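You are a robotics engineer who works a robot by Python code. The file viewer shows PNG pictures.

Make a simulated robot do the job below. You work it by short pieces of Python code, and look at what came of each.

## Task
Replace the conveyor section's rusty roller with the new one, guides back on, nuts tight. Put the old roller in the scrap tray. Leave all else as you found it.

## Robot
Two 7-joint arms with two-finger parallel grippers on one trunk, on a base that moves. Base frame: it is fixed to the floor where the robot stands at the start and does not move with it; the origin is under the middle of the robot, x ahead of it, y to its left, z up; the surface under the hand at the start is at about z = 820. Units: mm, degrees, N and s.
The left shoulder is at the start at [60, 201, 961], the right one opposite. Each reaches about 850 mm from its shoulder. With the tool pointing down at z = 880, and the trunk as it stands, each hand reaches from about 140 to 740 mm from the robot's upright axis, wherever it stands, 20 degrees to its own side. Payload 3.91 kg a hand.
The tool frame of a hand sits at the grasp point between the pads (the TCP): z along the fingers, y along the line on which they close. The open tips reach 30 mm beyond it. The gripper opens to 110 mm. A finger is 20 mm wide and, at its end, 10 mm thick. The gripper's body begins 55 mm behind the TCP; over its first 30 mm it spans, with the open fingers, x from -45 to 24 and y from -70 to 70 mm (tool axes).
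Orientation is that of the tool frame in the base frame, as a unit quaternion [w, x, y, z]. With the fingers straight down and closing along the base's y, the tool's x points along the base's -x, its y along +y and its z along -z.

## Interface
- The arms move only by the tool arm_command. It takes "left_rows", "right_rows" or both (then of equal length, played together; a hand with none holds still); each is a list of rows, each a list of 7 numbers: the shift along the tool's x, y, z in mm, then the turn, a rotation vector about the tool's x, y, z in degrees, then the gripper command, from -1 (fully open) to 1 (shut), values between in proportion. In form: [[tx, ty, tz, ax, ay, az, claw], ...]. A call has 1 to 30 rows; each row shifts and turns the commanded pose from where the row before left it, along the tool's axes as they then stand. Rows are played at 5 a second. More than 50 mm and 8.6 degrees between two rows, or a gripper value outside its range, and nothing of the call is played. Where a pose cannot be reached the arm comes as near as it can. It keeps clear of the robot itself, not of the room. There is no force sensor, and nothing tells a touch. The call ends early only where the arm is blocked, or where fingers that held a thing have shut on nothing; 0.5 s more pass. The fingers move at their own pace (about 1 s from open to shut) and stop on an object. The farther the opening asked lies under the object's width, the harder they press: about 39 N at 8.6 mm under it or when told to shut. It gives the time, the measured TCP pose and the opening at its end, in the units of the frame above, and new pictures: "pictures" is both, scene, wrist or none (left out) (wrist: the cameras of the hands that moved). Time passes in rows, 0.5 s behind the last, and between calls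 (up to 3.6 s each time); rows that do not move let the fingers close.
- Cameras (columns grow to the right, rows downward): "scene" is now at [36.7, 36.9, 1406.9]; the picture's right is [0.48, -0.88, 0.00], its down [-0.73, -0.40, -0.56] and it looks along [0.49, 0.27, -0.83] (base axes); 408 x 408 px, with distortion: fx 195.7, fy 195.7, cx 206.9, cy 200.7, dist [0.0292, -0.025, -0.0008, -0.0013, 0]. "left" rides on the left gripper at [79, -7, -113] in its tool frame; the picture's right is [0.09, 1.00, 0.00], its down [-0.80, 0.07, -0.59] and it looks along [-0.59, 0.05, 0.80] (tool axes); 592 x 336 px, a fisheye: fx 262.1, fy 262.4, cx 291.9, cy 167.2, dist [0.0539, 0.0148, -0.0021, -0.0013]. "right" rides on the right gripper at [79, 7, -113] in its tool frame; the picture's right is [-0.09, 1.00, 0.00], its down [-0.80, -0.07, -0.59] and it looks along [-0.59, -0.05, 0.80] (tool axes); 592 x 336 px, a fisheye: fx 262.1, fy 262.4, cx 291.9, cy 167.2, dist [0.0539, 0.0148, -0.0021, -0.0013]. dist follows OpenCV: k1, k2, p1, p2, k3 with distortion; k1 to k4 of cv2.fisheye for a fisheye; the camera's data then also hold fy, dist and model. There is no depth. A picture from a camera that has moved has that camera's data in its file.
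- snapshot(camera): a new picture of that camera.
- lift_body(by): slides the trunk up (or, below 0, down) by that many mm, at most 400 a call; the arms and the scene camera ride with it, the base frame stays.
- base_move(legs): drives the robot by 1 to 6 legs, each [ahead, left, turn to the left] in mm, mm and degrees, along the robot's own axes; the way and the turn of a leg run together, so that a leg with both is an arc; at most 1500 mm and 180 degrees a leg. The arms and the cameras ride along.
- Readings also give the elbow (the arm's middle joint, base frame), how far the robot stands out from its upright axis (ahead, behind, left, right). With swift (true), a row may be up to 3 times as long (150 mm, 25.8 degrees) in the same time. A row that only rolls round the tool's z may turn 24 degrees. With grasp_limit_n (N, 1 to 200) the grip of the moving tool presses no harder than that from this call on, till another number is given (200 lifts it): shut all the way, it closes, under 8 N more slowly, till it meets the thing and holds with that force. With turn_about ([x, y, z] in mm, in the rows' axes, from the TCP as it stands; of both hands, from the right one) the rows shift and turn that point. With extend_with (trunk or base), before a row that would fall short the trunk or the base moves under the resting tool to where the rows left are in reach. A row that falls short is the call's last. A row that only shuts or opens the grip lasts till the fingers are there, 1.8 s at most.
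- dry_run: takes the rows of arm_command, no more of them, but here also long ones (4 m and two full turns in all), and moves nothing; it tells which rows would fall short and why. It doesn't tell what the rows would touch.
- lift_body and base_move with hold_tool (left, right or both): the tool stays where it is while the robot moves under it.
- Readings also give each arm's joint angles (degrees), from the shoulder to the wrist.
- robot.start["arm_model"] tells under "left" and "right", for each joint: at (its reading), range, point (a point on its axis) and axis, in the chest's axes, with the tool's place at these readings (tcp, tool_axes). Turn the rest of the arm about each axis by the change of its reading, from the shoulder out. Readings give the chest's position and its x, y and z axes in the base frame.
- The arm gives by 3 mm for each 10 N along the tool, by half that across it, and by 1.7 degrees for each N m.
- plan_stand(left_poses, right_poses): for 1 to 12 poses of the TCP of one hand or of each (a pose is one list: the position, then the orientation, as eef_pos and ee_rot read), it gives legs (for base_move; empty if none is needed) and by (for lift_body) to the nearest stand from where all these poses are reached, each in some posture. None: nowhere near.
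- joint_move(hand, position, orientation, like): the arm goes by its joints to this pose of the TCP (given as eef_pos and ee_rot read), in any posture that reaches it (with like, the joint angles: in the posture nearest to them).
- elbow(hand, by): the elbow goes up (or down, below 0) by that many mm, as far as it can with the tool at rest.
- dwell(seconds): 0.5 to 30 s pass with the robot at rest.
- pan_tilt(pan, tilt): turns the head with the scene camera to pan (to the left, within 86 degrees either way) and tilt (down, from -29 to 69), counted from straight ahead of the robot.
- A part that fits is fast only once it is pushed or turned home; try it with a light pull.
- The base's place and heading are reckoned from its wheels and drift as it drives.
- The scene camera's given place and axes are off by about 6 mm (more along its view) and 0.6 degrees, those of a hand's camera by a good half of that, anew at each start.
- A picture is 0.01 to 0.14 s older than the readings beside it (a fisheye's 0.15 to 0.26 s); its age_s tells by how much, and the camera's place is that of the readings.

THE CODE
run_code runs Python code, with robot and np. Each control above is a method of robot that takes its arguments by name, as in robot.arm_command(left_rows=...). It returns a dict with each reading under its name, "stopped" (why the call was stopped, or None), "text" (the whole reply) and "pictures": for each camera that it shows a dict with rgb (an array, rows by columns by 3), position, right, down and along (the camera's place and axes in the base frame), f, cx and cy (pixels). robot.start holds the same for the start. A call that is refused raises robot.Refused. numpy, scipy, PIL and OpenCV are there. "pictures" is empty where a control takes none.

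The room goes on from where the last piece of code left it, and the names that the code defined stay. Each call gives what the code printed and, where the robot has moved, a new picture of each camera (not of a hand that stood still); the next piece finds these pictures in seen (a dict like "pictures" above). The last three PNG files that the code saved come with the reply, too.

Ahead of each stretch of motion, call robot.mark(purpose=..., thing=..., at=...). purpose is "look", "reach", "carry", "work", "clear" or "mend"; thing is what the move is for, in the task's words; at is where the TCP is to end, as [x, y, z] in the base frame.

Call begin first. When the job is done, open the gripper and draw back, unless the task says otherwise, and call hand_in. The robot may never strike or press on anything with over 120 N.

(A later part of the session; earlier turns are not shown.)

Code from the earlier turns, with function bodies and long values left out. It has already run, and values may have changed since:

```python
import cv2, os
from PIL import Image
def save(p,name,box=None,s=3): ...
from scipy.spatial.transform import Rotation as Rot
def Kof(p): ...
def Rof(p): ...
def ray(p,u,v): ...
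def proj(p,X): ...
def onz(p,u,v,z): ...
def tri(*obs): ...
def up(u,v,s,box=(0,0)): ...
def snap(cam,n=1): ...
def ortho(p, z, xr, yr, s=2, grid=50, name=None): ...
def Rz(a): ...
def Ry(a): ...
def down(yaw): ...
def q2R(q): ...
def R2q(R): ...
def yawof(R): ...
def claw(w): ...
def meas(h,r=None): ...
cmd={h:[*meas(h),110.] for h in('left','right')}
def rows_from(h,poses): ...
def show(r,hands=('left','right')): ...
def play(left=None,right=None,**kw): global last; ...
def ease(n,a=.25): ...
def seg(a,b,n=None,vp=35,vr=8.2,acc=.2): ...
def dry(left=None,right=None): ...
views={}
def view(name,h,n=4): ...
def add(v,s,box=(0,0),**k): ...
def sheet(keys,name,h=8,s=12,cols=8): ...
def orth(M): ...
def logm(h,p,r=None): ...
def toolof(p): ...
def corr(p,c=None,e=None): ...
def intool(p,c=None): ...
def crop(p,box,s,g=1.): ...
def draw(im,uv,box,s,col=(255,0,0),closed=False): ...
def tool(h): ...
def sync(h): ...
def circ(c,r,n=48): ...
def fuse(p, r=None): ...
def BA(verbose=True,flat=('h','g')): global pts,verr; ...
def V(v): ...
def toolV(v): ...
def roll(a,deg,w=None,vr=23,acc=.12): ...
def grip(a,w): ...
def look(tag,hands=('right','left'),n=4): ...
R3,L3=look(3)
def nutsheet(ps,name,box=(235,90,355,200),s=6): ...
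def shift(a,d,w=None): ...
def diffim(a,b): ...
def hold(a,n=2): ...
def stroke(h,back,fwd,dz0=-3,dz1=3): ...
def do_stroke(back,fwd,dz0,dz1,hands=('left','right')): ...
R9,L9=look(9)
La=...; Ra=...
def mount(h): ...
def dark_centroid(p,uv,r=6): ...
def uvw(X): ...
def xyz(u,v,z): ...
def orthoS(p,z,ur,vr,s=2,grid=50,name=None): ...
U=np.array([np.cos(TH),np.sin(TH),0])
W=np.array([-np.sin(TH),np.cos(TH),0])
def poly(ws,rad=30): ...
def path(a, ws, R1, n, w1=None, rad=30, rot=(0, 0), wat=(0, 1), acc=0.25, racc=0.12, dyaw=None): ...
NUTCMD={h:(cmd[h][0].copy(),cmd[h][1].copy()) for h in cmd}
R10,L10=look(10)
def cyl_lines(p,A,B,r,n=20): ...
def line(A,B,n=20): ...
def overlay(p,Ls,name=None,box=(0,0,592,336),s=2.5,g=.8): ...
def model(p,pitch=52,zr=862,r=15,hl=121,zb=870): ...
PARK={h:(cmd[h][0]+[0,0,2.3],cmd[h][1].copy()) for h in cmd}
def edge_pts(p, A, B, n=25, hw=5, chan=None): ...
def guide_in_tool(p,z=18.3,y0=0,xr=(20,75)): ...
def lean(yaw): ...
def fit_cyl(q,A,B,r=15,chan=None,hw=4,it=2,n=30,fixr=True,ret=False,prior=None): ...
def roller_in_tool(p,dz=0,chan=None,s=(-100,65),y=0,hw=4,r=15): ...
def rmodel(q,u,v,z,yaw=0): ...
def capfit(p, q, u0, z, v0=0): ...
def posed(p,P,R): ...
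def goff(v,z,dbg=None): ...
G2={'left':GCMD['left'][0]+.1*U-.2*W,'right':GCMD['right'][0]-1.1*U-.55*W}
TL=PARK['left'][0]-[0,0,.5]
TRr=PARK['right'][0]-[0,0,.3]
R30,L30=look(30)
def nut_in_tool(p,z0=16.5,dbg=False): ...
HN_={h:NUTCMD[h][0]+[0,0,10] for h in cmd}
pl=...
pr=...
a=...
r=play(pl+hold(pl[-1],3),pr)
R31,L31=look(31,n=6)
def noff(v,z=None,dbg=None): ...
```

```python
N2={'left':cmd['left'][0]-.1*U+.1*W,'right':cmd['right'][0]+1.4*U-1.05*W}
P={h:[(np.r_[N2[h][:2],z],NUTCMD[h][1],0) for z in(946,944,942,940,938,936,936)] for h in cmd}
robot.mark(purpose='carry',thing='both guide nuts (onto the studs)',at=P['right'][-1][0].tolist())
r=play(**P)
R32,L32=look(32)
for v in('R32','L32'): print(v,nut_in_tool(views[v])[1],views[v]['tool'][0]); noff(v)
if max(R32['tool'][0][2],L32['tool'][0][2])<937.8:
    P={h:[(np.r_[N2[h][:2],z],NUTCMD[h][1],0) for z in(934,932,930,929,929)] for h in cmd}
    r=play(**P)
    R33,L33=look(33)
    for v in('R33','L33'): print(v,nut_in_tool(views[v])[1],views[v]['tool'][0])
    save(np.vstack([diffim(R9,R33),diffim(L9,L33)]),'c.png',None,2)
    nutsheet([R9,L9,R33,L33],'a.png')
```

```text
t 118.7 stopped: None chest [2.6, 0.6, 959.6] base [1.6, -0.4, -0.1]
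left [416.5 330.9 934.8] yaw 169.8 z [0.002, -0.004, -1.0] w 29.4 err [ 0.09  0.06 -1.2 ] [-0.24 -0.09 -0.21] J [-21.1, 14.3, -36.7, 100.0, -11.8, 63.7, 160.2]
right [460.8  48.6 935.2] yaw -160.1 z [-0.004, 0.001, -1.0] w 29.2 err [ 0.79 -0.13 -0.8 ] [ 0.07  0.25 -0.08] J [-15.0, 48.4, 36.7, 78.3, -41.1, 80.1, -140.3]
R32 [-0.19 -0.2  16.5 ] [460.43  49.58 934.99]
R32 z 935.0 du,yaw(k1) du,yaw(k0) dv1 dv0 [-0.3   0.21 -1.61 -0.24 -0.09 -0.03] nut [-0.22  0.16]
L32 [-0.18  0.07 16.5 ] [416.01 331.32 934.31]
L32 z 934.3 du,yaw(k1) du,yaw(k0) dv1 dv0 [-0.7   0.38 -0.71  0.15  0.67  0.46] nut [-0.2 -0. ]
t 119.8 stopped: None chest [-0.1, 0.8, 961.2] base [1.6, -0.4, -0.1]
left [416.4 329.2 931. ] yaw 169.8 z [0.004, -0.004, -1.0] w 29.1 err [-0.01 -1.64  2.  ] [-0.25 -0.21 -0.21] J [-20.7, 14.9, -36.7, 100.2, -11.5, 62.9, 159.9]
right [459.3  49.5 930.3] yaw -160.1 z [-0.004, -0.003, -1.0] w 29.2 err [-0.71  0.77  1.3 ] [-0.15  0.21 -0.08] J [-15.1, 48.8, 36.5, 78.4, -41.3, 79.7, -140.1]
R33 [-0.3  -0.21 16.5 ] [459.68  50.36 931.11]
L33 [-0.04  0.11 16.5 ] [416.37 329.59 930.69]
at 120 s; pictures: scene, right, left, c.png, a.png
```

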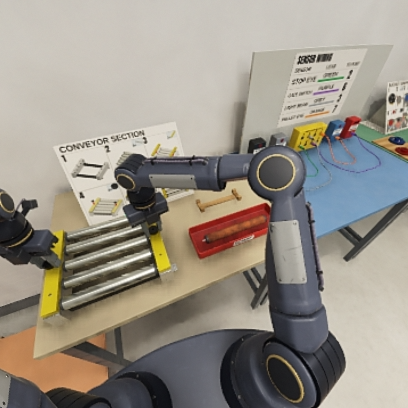

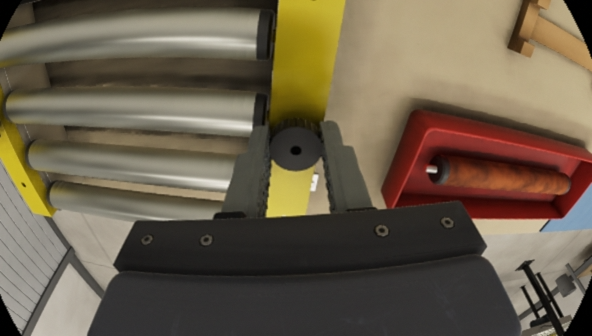

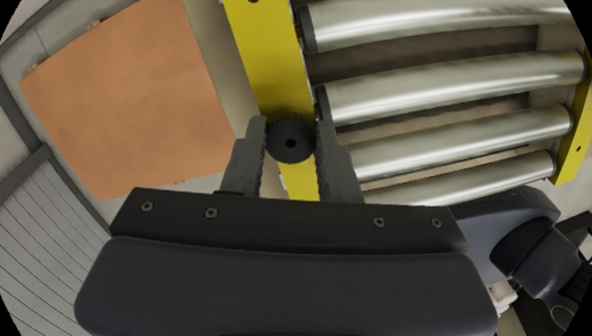

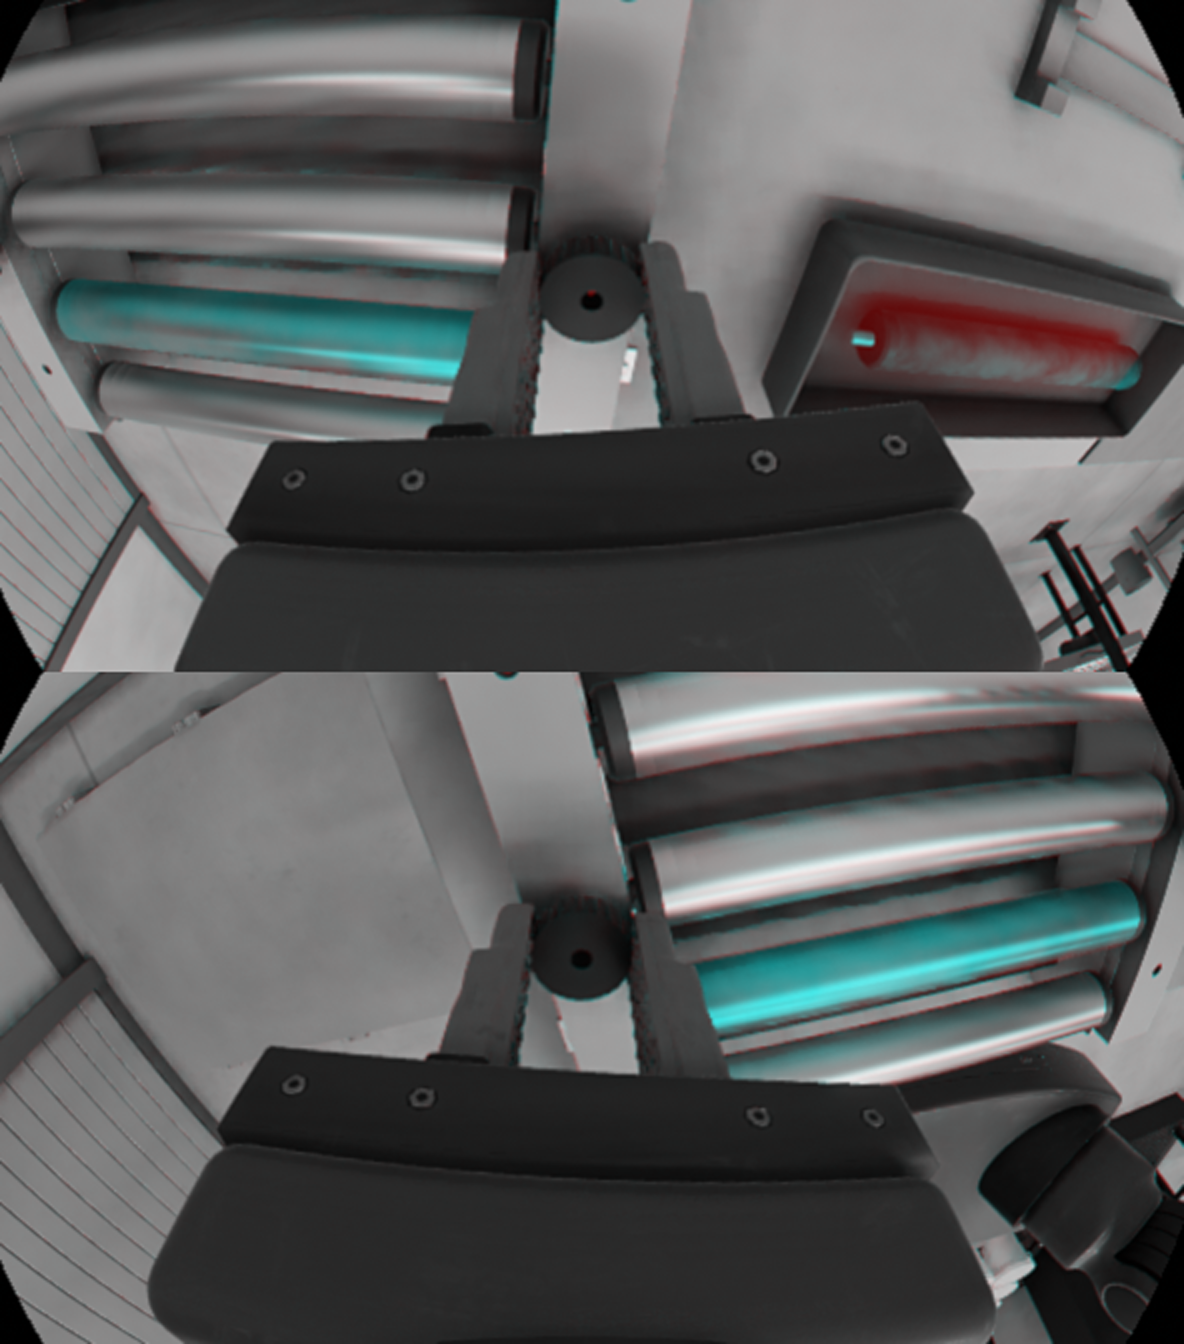

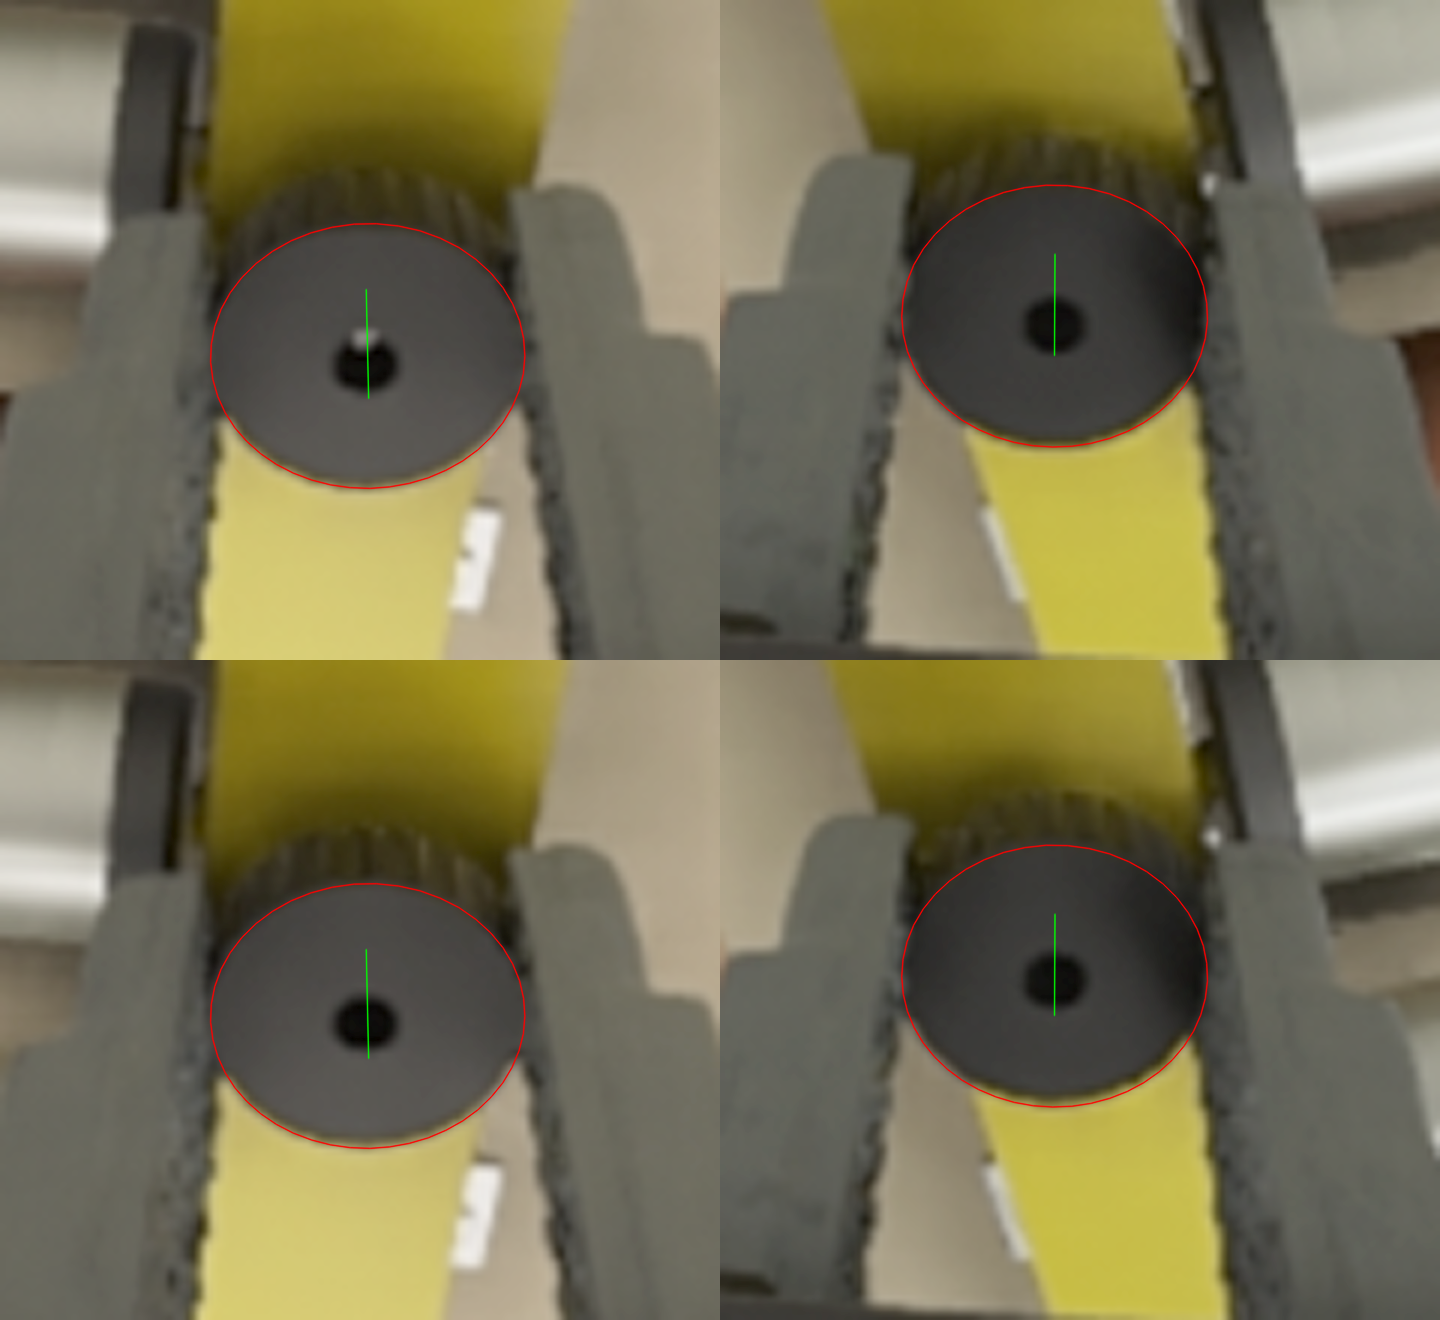

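```python
robot.mark(purpose='work',thing='both guide nuts (screw on)',at=cmd['right'][0].tolist())
P={}
for h in cmd:
    p=roll(cmd[h],-335); p+=hold(p[-1],2); P[h]=p
r=play(**P)
R34,L34=look(34)
robot.mark(purpose='work',thing='both guide nuts (light pull)',at=(cmd['right'][0]+[0,0,6]).tolist())
r=play(**{h:shift(cmd[h],[0,0,6])*3 for h in cmd})
R35,L35=look(35)
for v in('R34','R35','L34','L35'): print(v,nut_in_tool(views[v])[1],views[v]['tool'][0])
save(np.vstack([diffim(R34,R35),diffim(L34,L35)]),'c.png',None,2)
nutsheet([R33,L33,R35,L35],'a.png')
```

```text
t 123.7 stopped: None chest [-0.1, 0.9, 961.0] base [1.6, -0.4, -0.1]
left [416.6 330.5 930.9] yaw -164.8 z [-0.003, -0.004, -1.0] w 29.1 err [ 0.19 -0.34  1.9 ] [-0.26  0.2   0.17] J [15.5, 12.7, 6.7, 100.2, -23.3, 65.8, -164.4]
right [459.2  50.4 929.6] yaw -135.1 z [-0.002, 0.004, -1.0] w 29.5 err [-0.81  1.67  0.6 ] [ 0.21  0.09 -0.08] J [-59.0, 49.3, -38.5, 78.8, 11.6, 69.7, 159.1]
t 124.4 stopped: None chest [1.4, 1.6, 961.9] base [1.6, -0.4, -0.1]
left [416.7 330.5 930.9] yaw -164.8 z [-0.003, -0.004, -1.0] w 29.1 err [ 0.29 -0.34 -4.1 ] [-0.26  0.2   0.17] J [15.4, 12.4, 6.8, 100.3, -23.3, 66.1, -164.4]
right [459.3  50.5 929.7] yaw -135.1 z [-0.004, 0.0, -1.0] w 29.5 err [-0.71  1.77 -5.3 ] [ 0.02  0.26 -0.08] J [-59.1, 49.2, -38.5, 78.8, 11.5, 70.1, 159.2]
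R34 [-0.46 -0.53 16.5 ] [459.16  50.75 929.73]
R35 [-0.46 -0.5  16.5 ] [458.95  50.49 930.12]
L34 [ 0.15  0.07 16.5 ] [416.14 331.58 930.16]
L35 [ 0.17  0.05 16.5 ] [416.91 330.66 929.87]
at 124 s; pictures: scene, right, left, c.png, a.png
```

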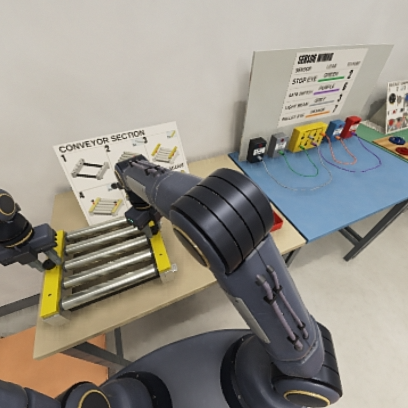

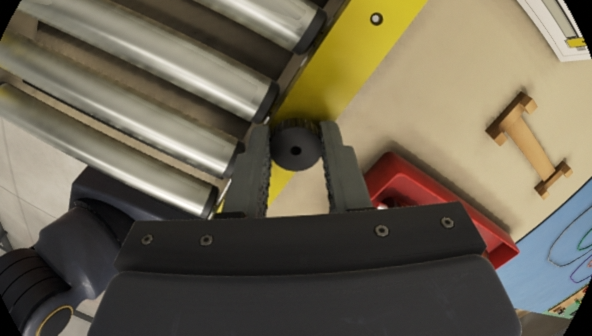

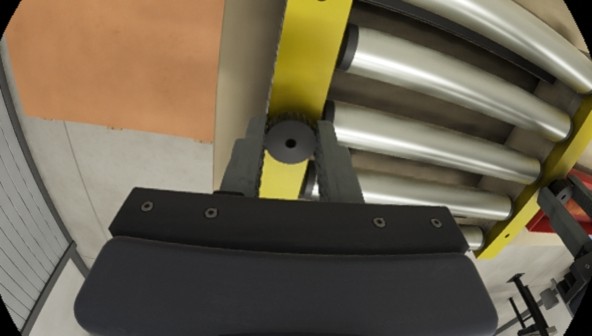

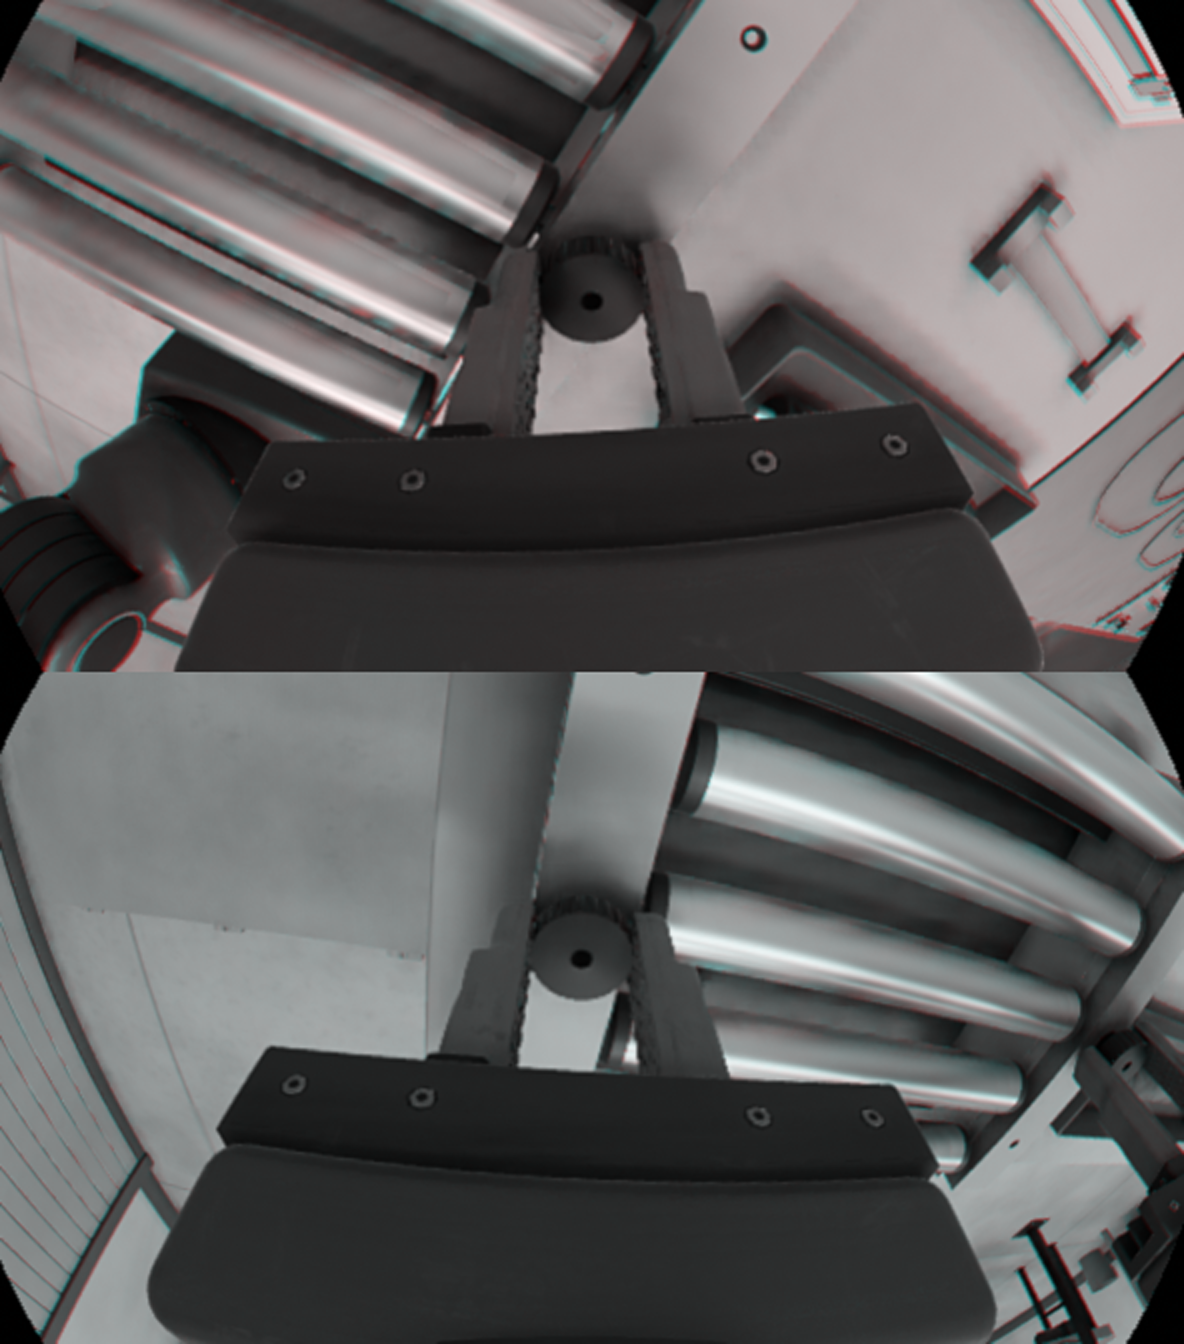

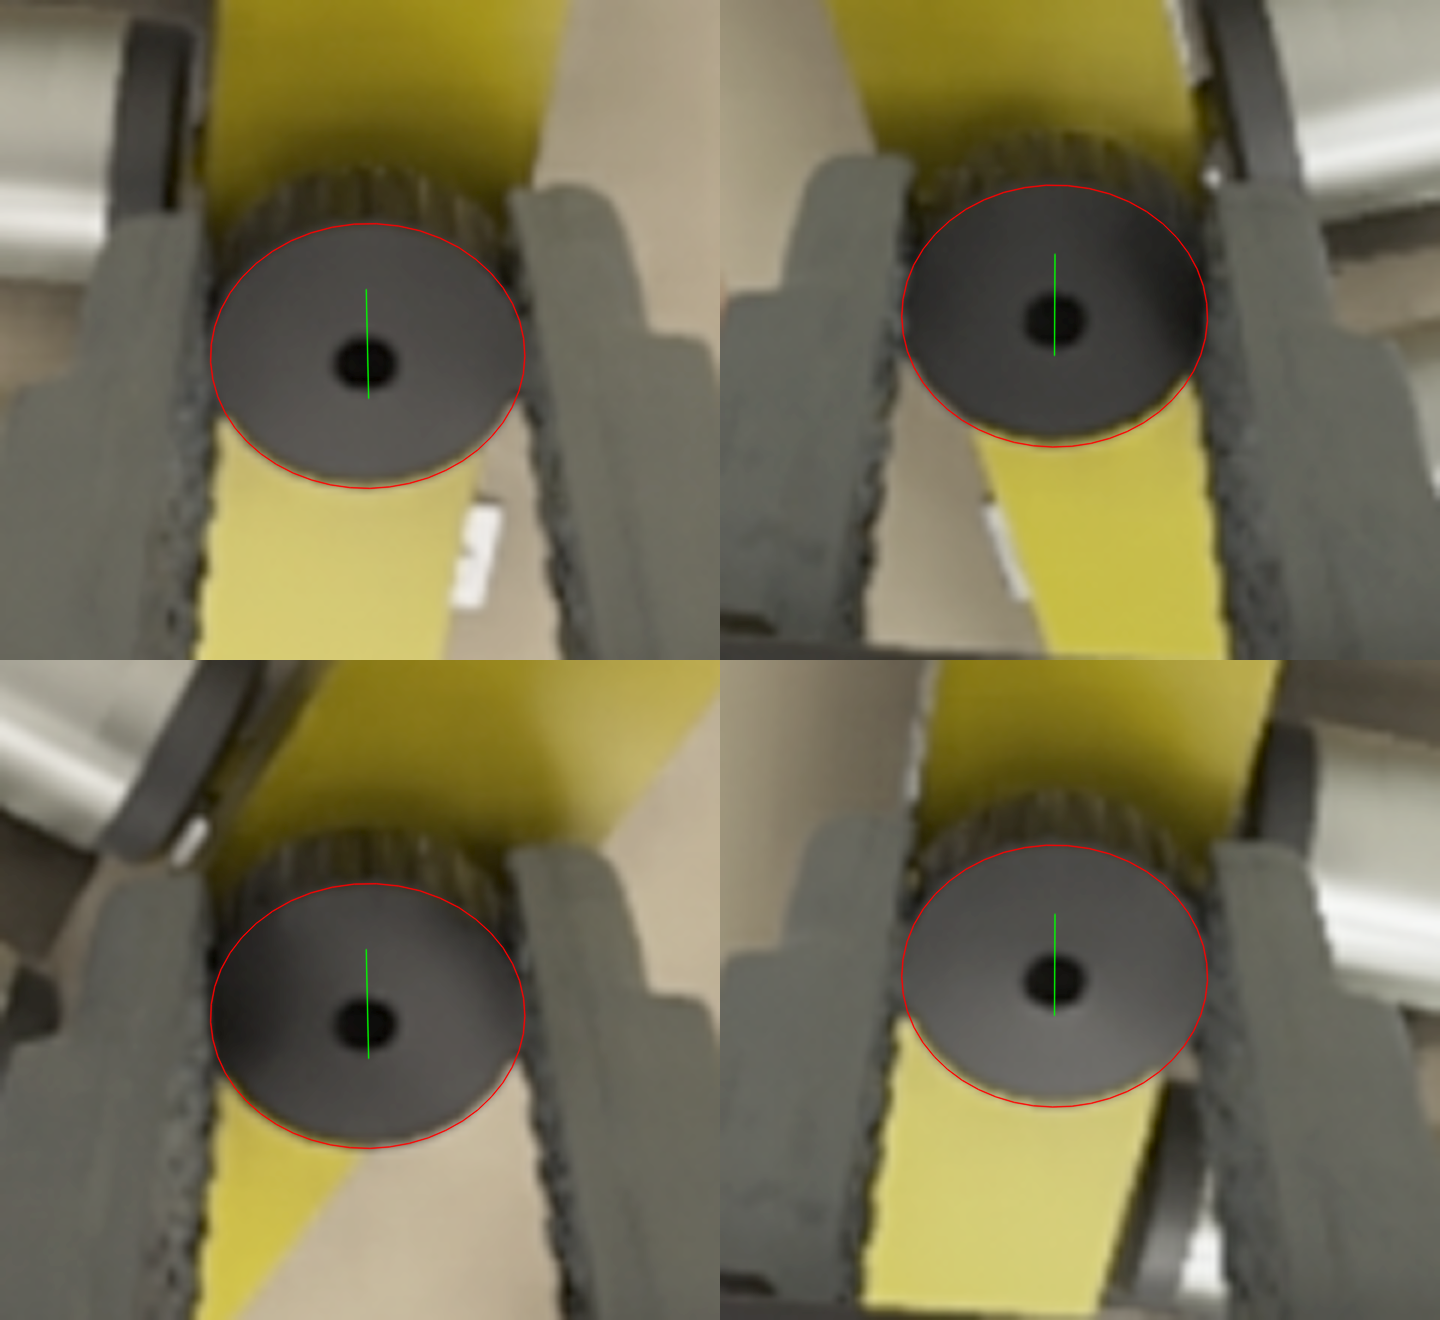

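```python
def regrip(z,back=335,hands=('left','right')):
    P={}
    for h in hands:
        p=[(np.r_[cmd[h][0][:2],z],cmd[h][1],0)] if abs(z-cmd[h][0][2])>.01 else []
        p+=grip(p[-1] if p else cmd[h],44); p+=roll(p[-1],back); p+=hold(p[-1],1); p+=grip(p[-1],0); P[h]=p
    return play(**P)
def turn(deg,dz=0,hands=('left','right'),vr=23,tail=2):
    P={}
    for h in hands:
        p=shift(cmd[h],[0,0,dz]) if dz else []
        p+=roll(p[-1] if p else cmd[h],-deg,vr=vr); p+=hold(p[-1],tail); P[h]=p
    return play(**P)
def yawerr(h): return Rot.from_matrix(meas(h)[1]@cmd[h][1].T).as_rotvec(degrees=True)[2]
robot.mark(purpose='work',thing='both guide nuts (screw on)',at=[*map(float,cmd['right'][0][:2]),928])
tot=335
for z in(930,929):
    r=regrip(z)
    if r['stopped']: break
    r=turn(335,-1,tail=1); tot+=335
    if r['stopped'] or max(yawerr('left'),yawerr('right'))>.8: break
print(tot)
R36,L36=look(36)
for v in('R36','L36'): print(v,nut_in_tool(views[v])[1],views[v]['tool'][0])
nutsheet([R3,L3,R36,L36],'a.png')
```

```text
t 130.5 stopped: None chest [1.2, 1.1, 962.3] base [1.6, -0.4, -0.1]
left [416.7 330.8 929.3] yaw 170.0 z [0.002, -0.004, -1.0] w 28.6 err [ 0.29 -0.04 -0.7 ] [-0.24 -0.09  0.02] J [-18.7, 14.4, -34.1, 100.6, -12.6, 62.8, 161.2]
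right [460.5  49.8 929.6] yaw -160.2 z [-0.005, 0.003, -1.0] w 29.2 err [ 0.49  1.07 -0.4 ] [ 0.19  0.27 -0.19] J [-15.3, 48.6, 35.8, 78.8, -40.9, 79.1, -140.3]
t 134.5 stopped: None chest [1.0, 1.4, 962.3] base [1.6, -0.4, -0.1]
left [418.2 331.2 928.8] yaw -165.1 z [-0.003, -0.004, -1.0] w 28.6 err [ 1.79  0.36 -0.2 ] [-0.26  0.2  -0.05] J [16.7, 12.7, 8.2, 100.5, -23.8, 65.8, -164.2]
right [459.6  50.7 928.3] yaw -135.2 z [0.002, 0.005, -1.0] w 29.1 err [-0.41  1.97 -0.7 ] [ 0.3  -0.12 -0.23] J [-59.3, 49.3, -38.9, 79.3, 12.1, 69.2, 158.7]
t 140.3 stopped: None chest [1.4, 1.4, 959.5] base [1.5, -0.4, -0.1]
left [417.9 331.3 928.9] yaw 170.0 z [-0.003, -0.008, -1.0] w 29.3 err [ 1.49  0.46 -0.1 ] [-0.45  0.15  0.02] J [-17.4, 14.5, -32.6, 100.4, -12.9, 63.0, 161.5]
right [461.4  51.1 928.3] yaw -159.9 z [-0.001, 0.008, -1.0] w 29.3 err [ 1.39  2.37 -0.7 ] [0.45 0.08 0.15] J [-15.3, 48.4, 35.6, 78.8, -40.7, 78.7, -140.8]
t 144.3 stopped: None chest [1.4, 1.1, 959.7] base [1.7, -0.4, -0.1]
left [417.6 330.5 926.6] yaw -165.4 z [-0.001, -0.004, -1.0] w 29.0 err [ 1.19 -0.34 -1.4 ] [-0.24  0.08 -0.41] J [17.6, 12.8, 9.2, 100.5, -23.9, 65.8, -164.3]
right [461.   51.4 928.1] yaw -135.0 z [0.001, 0.007, -1.0] w 29.2 err [0.99 2.67 0.1 ] [ 0.41 -0.08  0.03] J [-58.8, 49.1, -38.2, 79.0, 11.5, 69.3, 159.0]
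1005
R36 [-2.34 -0.83 16.5 ] [460.7   51.58 927.72]
L36 [-0.85  0.15 16.5 ] [416.71 331.22 927.25]
at 144 s; pictures: scene, a.png
```

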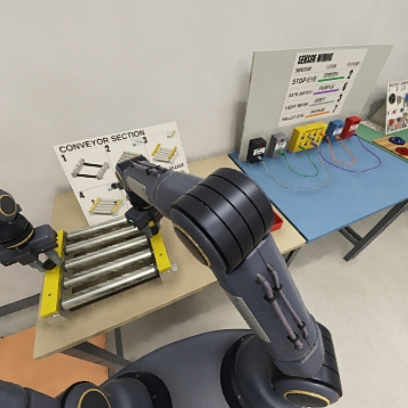

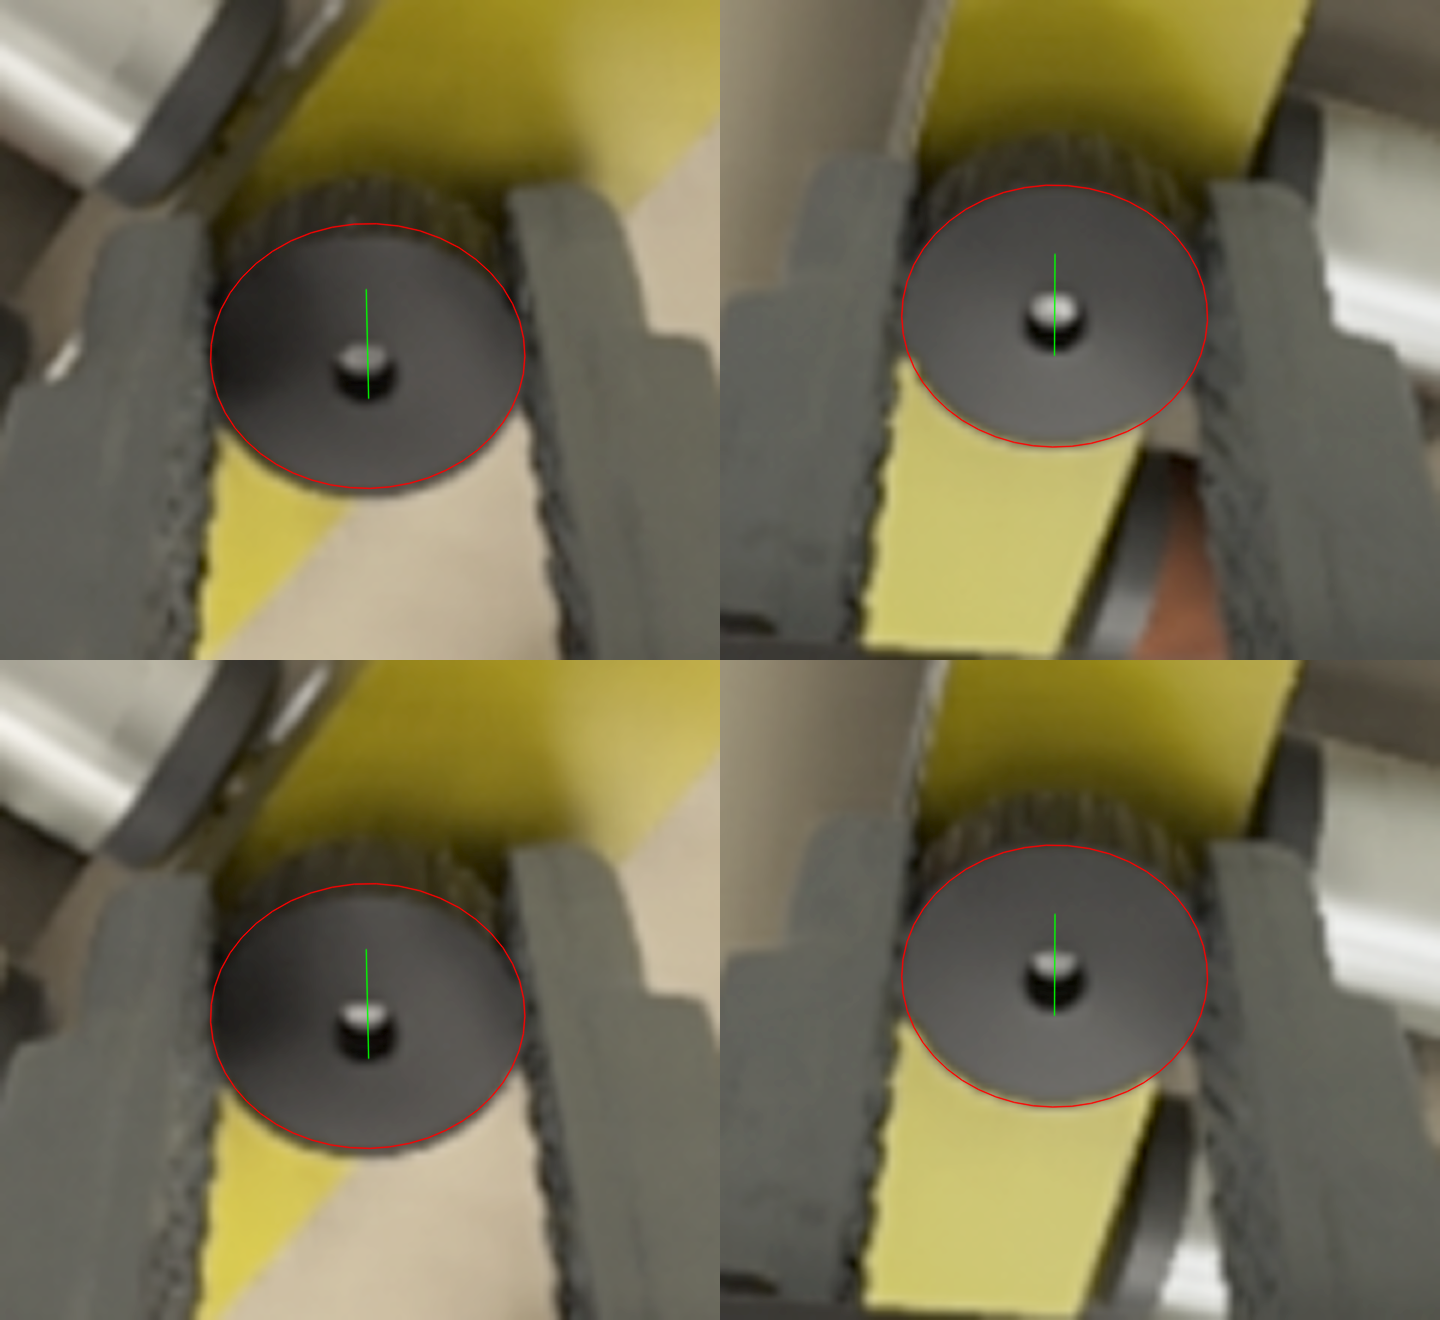

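```python
robot.mark(purpose='work',thing='both guide nuts (screw on)',at=[*map(float,cmd['right'][0][:2]),927])
r=regrip(928)
R37,L37=look(37,n=6)
r=turn(335,-.7); tot+=335
R38,L38=look(38,n=6)
print(tot,yawerr('left'),yawerr('right'))
nutsheet([R37,L37,R38,L38],'a.png')
def knurl(ps,name):
    T=[]
    for p in ps:
        b=(268,114,324,142) if p['cam']=='right' else (263,108,319,136)
        im=crop(p,b,12).astype(float); T.append(np.clip(im*3.5,0,255).astype(np.uint8))
    Image.fromarray(np.vstack([np.hstack(T[i:i+2]) for i in range(0,len(T),2)])).save(name)
knurl([R37,L37,R38,L38],'b.png')
```

```text
t 149.7 stopped: None chest [1.8, 0.7, 959.6] base [1.6, -0.4, -0.1]
left [417.7 330.8 927.6] yaw 170.0 z [0.004, -0.002, -1.0] w 29.7 err [ 1.29 -0.04 -0.4 ] [-0.13 -0.22  0.02] J [-17.0, 14.3, -31.9, 100.7, -13.3, 62.6, 161.9]
right [460.4  49.7 928.8] yaw -160.2 z [-0.001, 0.008, -1.0] w 29.3 err [0.39 0.97 0.8 ] [ 0.45  0.08 -0.19] J [-15.0, 48.4, 36.1, 79.2, -41.0, 78.5, -140.3]
t 153.9 stopped: None chest [2.0, 1.6, 961.0] base [1.6, -0.4, -0.1]
left [417.7 330.6 926.9] yaw -165.1 z [0.0, -0.002, -1.0] w 29.6 err [ 1.29 -0.24 -0.4 ] [-0.11 -0.01 -0.05] J [18.1, 13.0, 9.8, 100.6, -24.3, 65.5, -163.7]
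right [460.8  51.1 927.1] yaw -135.0 z [-0.006, -0.0, -1.0] w 29.3 err [ 0.79  2.37 -0.2 ] [-0.03  0.36  0.03] J [-58.3, 49.2, -37.3, 79.0, 10.8, 69.4, 159.5]
1340 -0.05315452888596506 0.028225203594962237
at 154 s; pictures: scene, a.png, b.png
```

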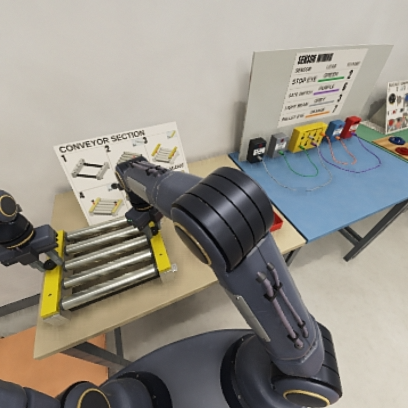

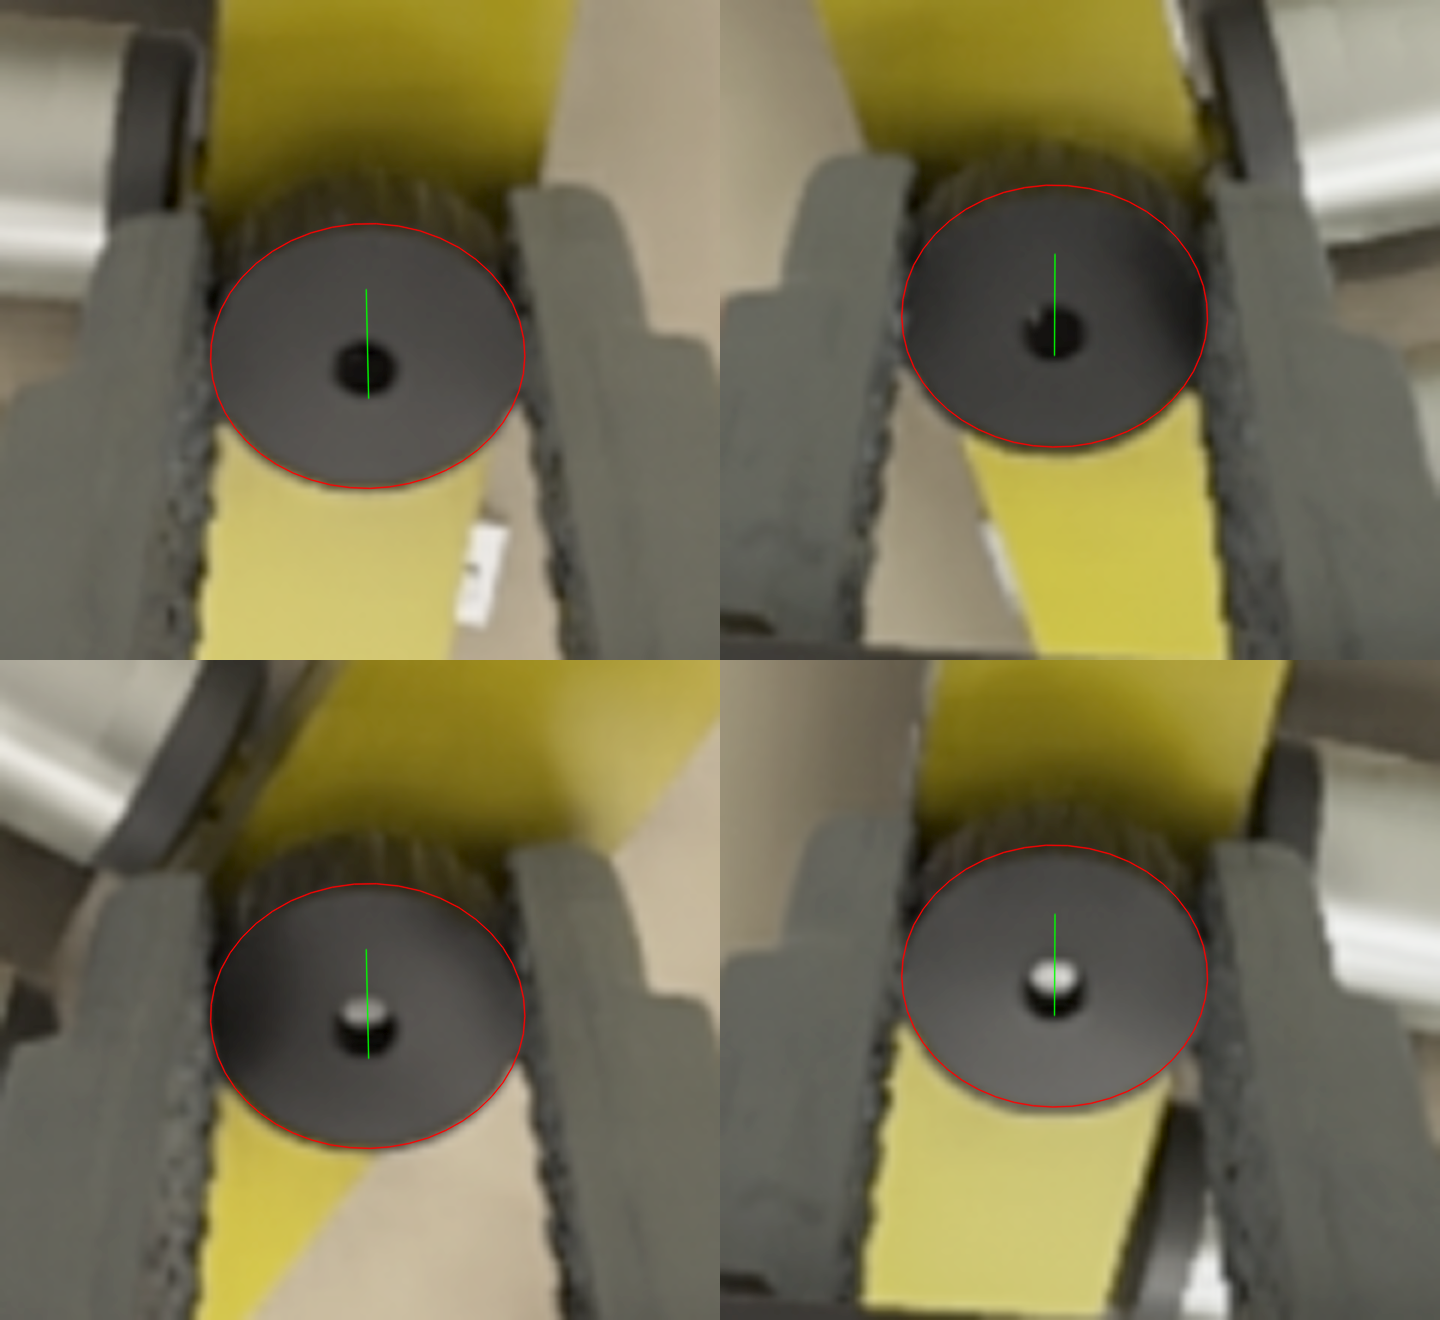

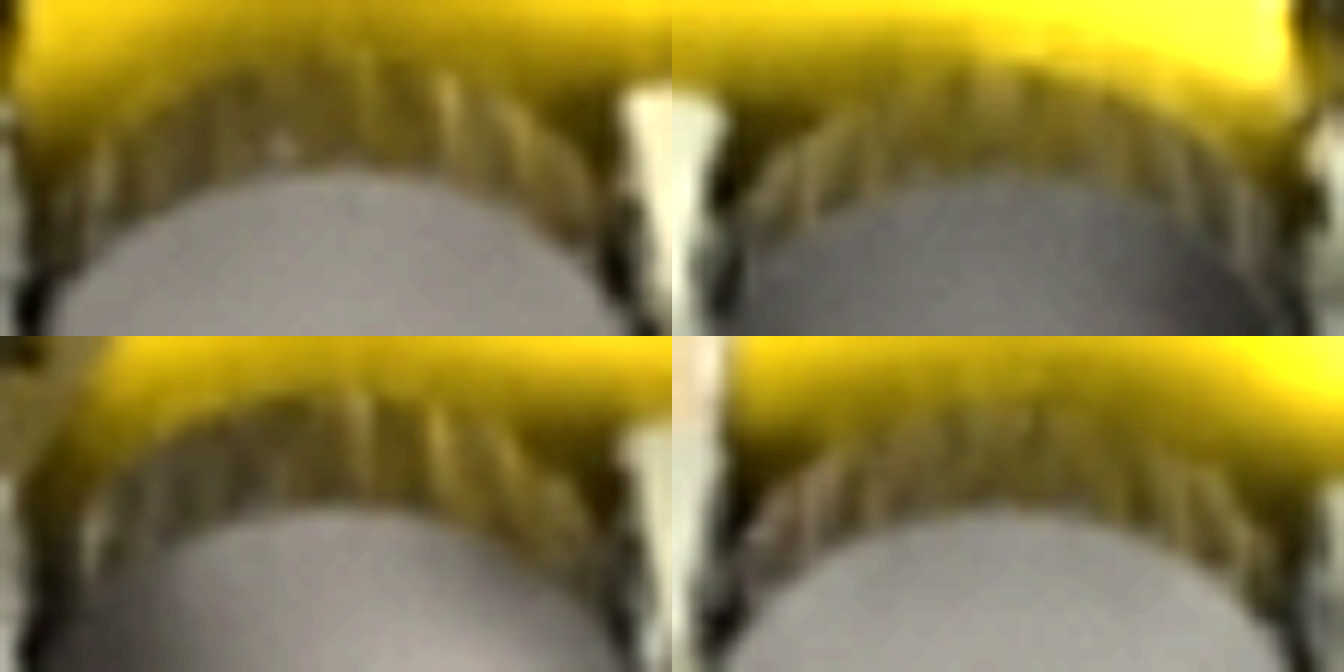

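```python
robot.mark(purpose='work',thing='both guide nuts (tighten)',at=cmd['right'][0].tolist())
r=regrip(927.3)
R39,L39=look(39,n=4)
ang={'left':0,'right':0}; act=['left','right']; seq=[R39,L39]
for step in(80,25,25,25,25,25,25,25,25):
    r=turn(step,hands=tuple(act),vr=15,tail=1)
    for h in act: ang[h]+=step
    seq+=look('t%d'%max(ang.values()),n=3)
    print('>>',ang,[round(yawerr(h),2) for h in act])
    act=[h for h in act if yawerr(h)<.6]
    if r['stopped'] or not act: break
knurl(seq[:2]+seq[-6:],'b.png'); nutsheet([R3,L3]+seq[-2:],'a.png')
```

```text
t 159.7 stopped: None chest [2.1, 1.3, 961.0] base [1.6, -0.4, -0.1]
left [416.9 330.7 926.3] yaw 170.1 z [-0.003, -0.006, -1.0] w 29.7 err [ 0.49 -0.14 -1.  ] [-0.33  0.14  0.13] J [-16.5, 14.5, -31.7, 100.7, -13.1, 62.7, 161.7]
right [461.5  49.7 928.7] yaw -160.1 z [-0.007, 0.003, -1.0] w 29.6 err [1.49 0.97 1.4 ] [ 0.17  0.38 -0.08] J [-14.8, 49.0, 36.5, 78.7, -41.4, 79.2, -140.2]
t 161.5 stopped: None chest [1.9, 1.1, 961.1] base [1.5, -0.4, -0.1]
left [417.3 331.  926.1] yaw 89.8 z [-0.001, -0.001, -1.0] w 29.8 err [ 0.89  0.16 -1.2 ] [-0.08  0.08 -0.16] J [-7.2, 13.5, -20.5, 100.6, -16.6, 63.3, 84.5]
right [460.1  49.1 926.2] yaw 120.0 z [-0.001, 0.005, -1.0] w 29.6 err [ 0.09  0.37 -1.1 ] [ 0.31  0.08 -0.  ] J [-24.0, 44.9, 20.0, 79.4, -30.3, 73.7, -67.0]
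>> {'left': 80, 'right': 80} [np.float64(-0.16), np.float64(-0.0)]
t 162.2 stopped: None chest [2.0, 1.1, 961.0] base [1.6, -0.4, -0.1]
left [417.2 330.5 926.6] yaw 65.1 z [-0.003, -0.002, -1.0] w 29.8 err [ 0.79 -0.34 -0.7 ] [-0.12  0.19  0.09] J [-4.6, 13.3, -17.3, 100.6, -17.4, 63.5, 60.4]
right [459.7  48.2 926.9] yaw 95.1 z [0.004, 0.004, -1.0] w 29.6 err [-0.31 -0.53 -0.4 ] [ 0.25 -0.23  0.11] J [-27.3, 44.0, 14.6, 79.7, -26.8, 72.3, -44.4]
>> {'left': 105, 'right': 105} [np.float64(0.09), np.float64(0.11)]
t 163.1 stopped: None chest [1.9, 1.4, 961.0] base [1.6, -0.4, -0.1]
left [417.1 330.2 926.6] yaw 40.2 z [0.0, -0.006, -1.0] w 29.1 err [ 0.69 -0.64 -0.7 ] [-0.36 -0.01  0.24] J [-2.0, 13.1, -14.1, 100.7, -18.2, 63.6, 36.2]
right [459.6  49.9 928.1] yaw 70.0 z [0.0, 0.003, -1.0] w 29.1 err [-0.41  1.17  0.8 ] [ 0.16 -0.03  0.05] J [-30.8, 43.9, 9.1, 79.2, -23.2, 71.6, -21.8]
>> {'left': 130, 'right': 130} [np.float64(0.24), np.float64(0.05)]
t 163.8 stopped: None chest [2.0, 1.5, 961.0] base [1.6, -0.4, -0.1]
left [417.1 330.1 926.6] yaw 16.0 z [0.009, -0.005, -1.0] w 29.0 err [ 0.69 -0.74 -0.7 ] [-0.28 -0.5   0.98] J [0.5, 12.7, -11.1, 101.0, -19.1, 63.3, 12.7]
right [460.1  50.  928. ] yaw 46.1 z [-0.003, 0.001, -1.0] w 29.1 err [0.09 1.27 0.7 ] [0.06 0.15 1.05] J [-34.0, 43.8, 3.8, 78.9, -19.5, 70.9, -0.3]
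>> {'left': 155, 'right': 155} [np.float64(0.98), np.float64(1.05)]
at 164 s; pictures: scene, right, left, b.png, a.png
```

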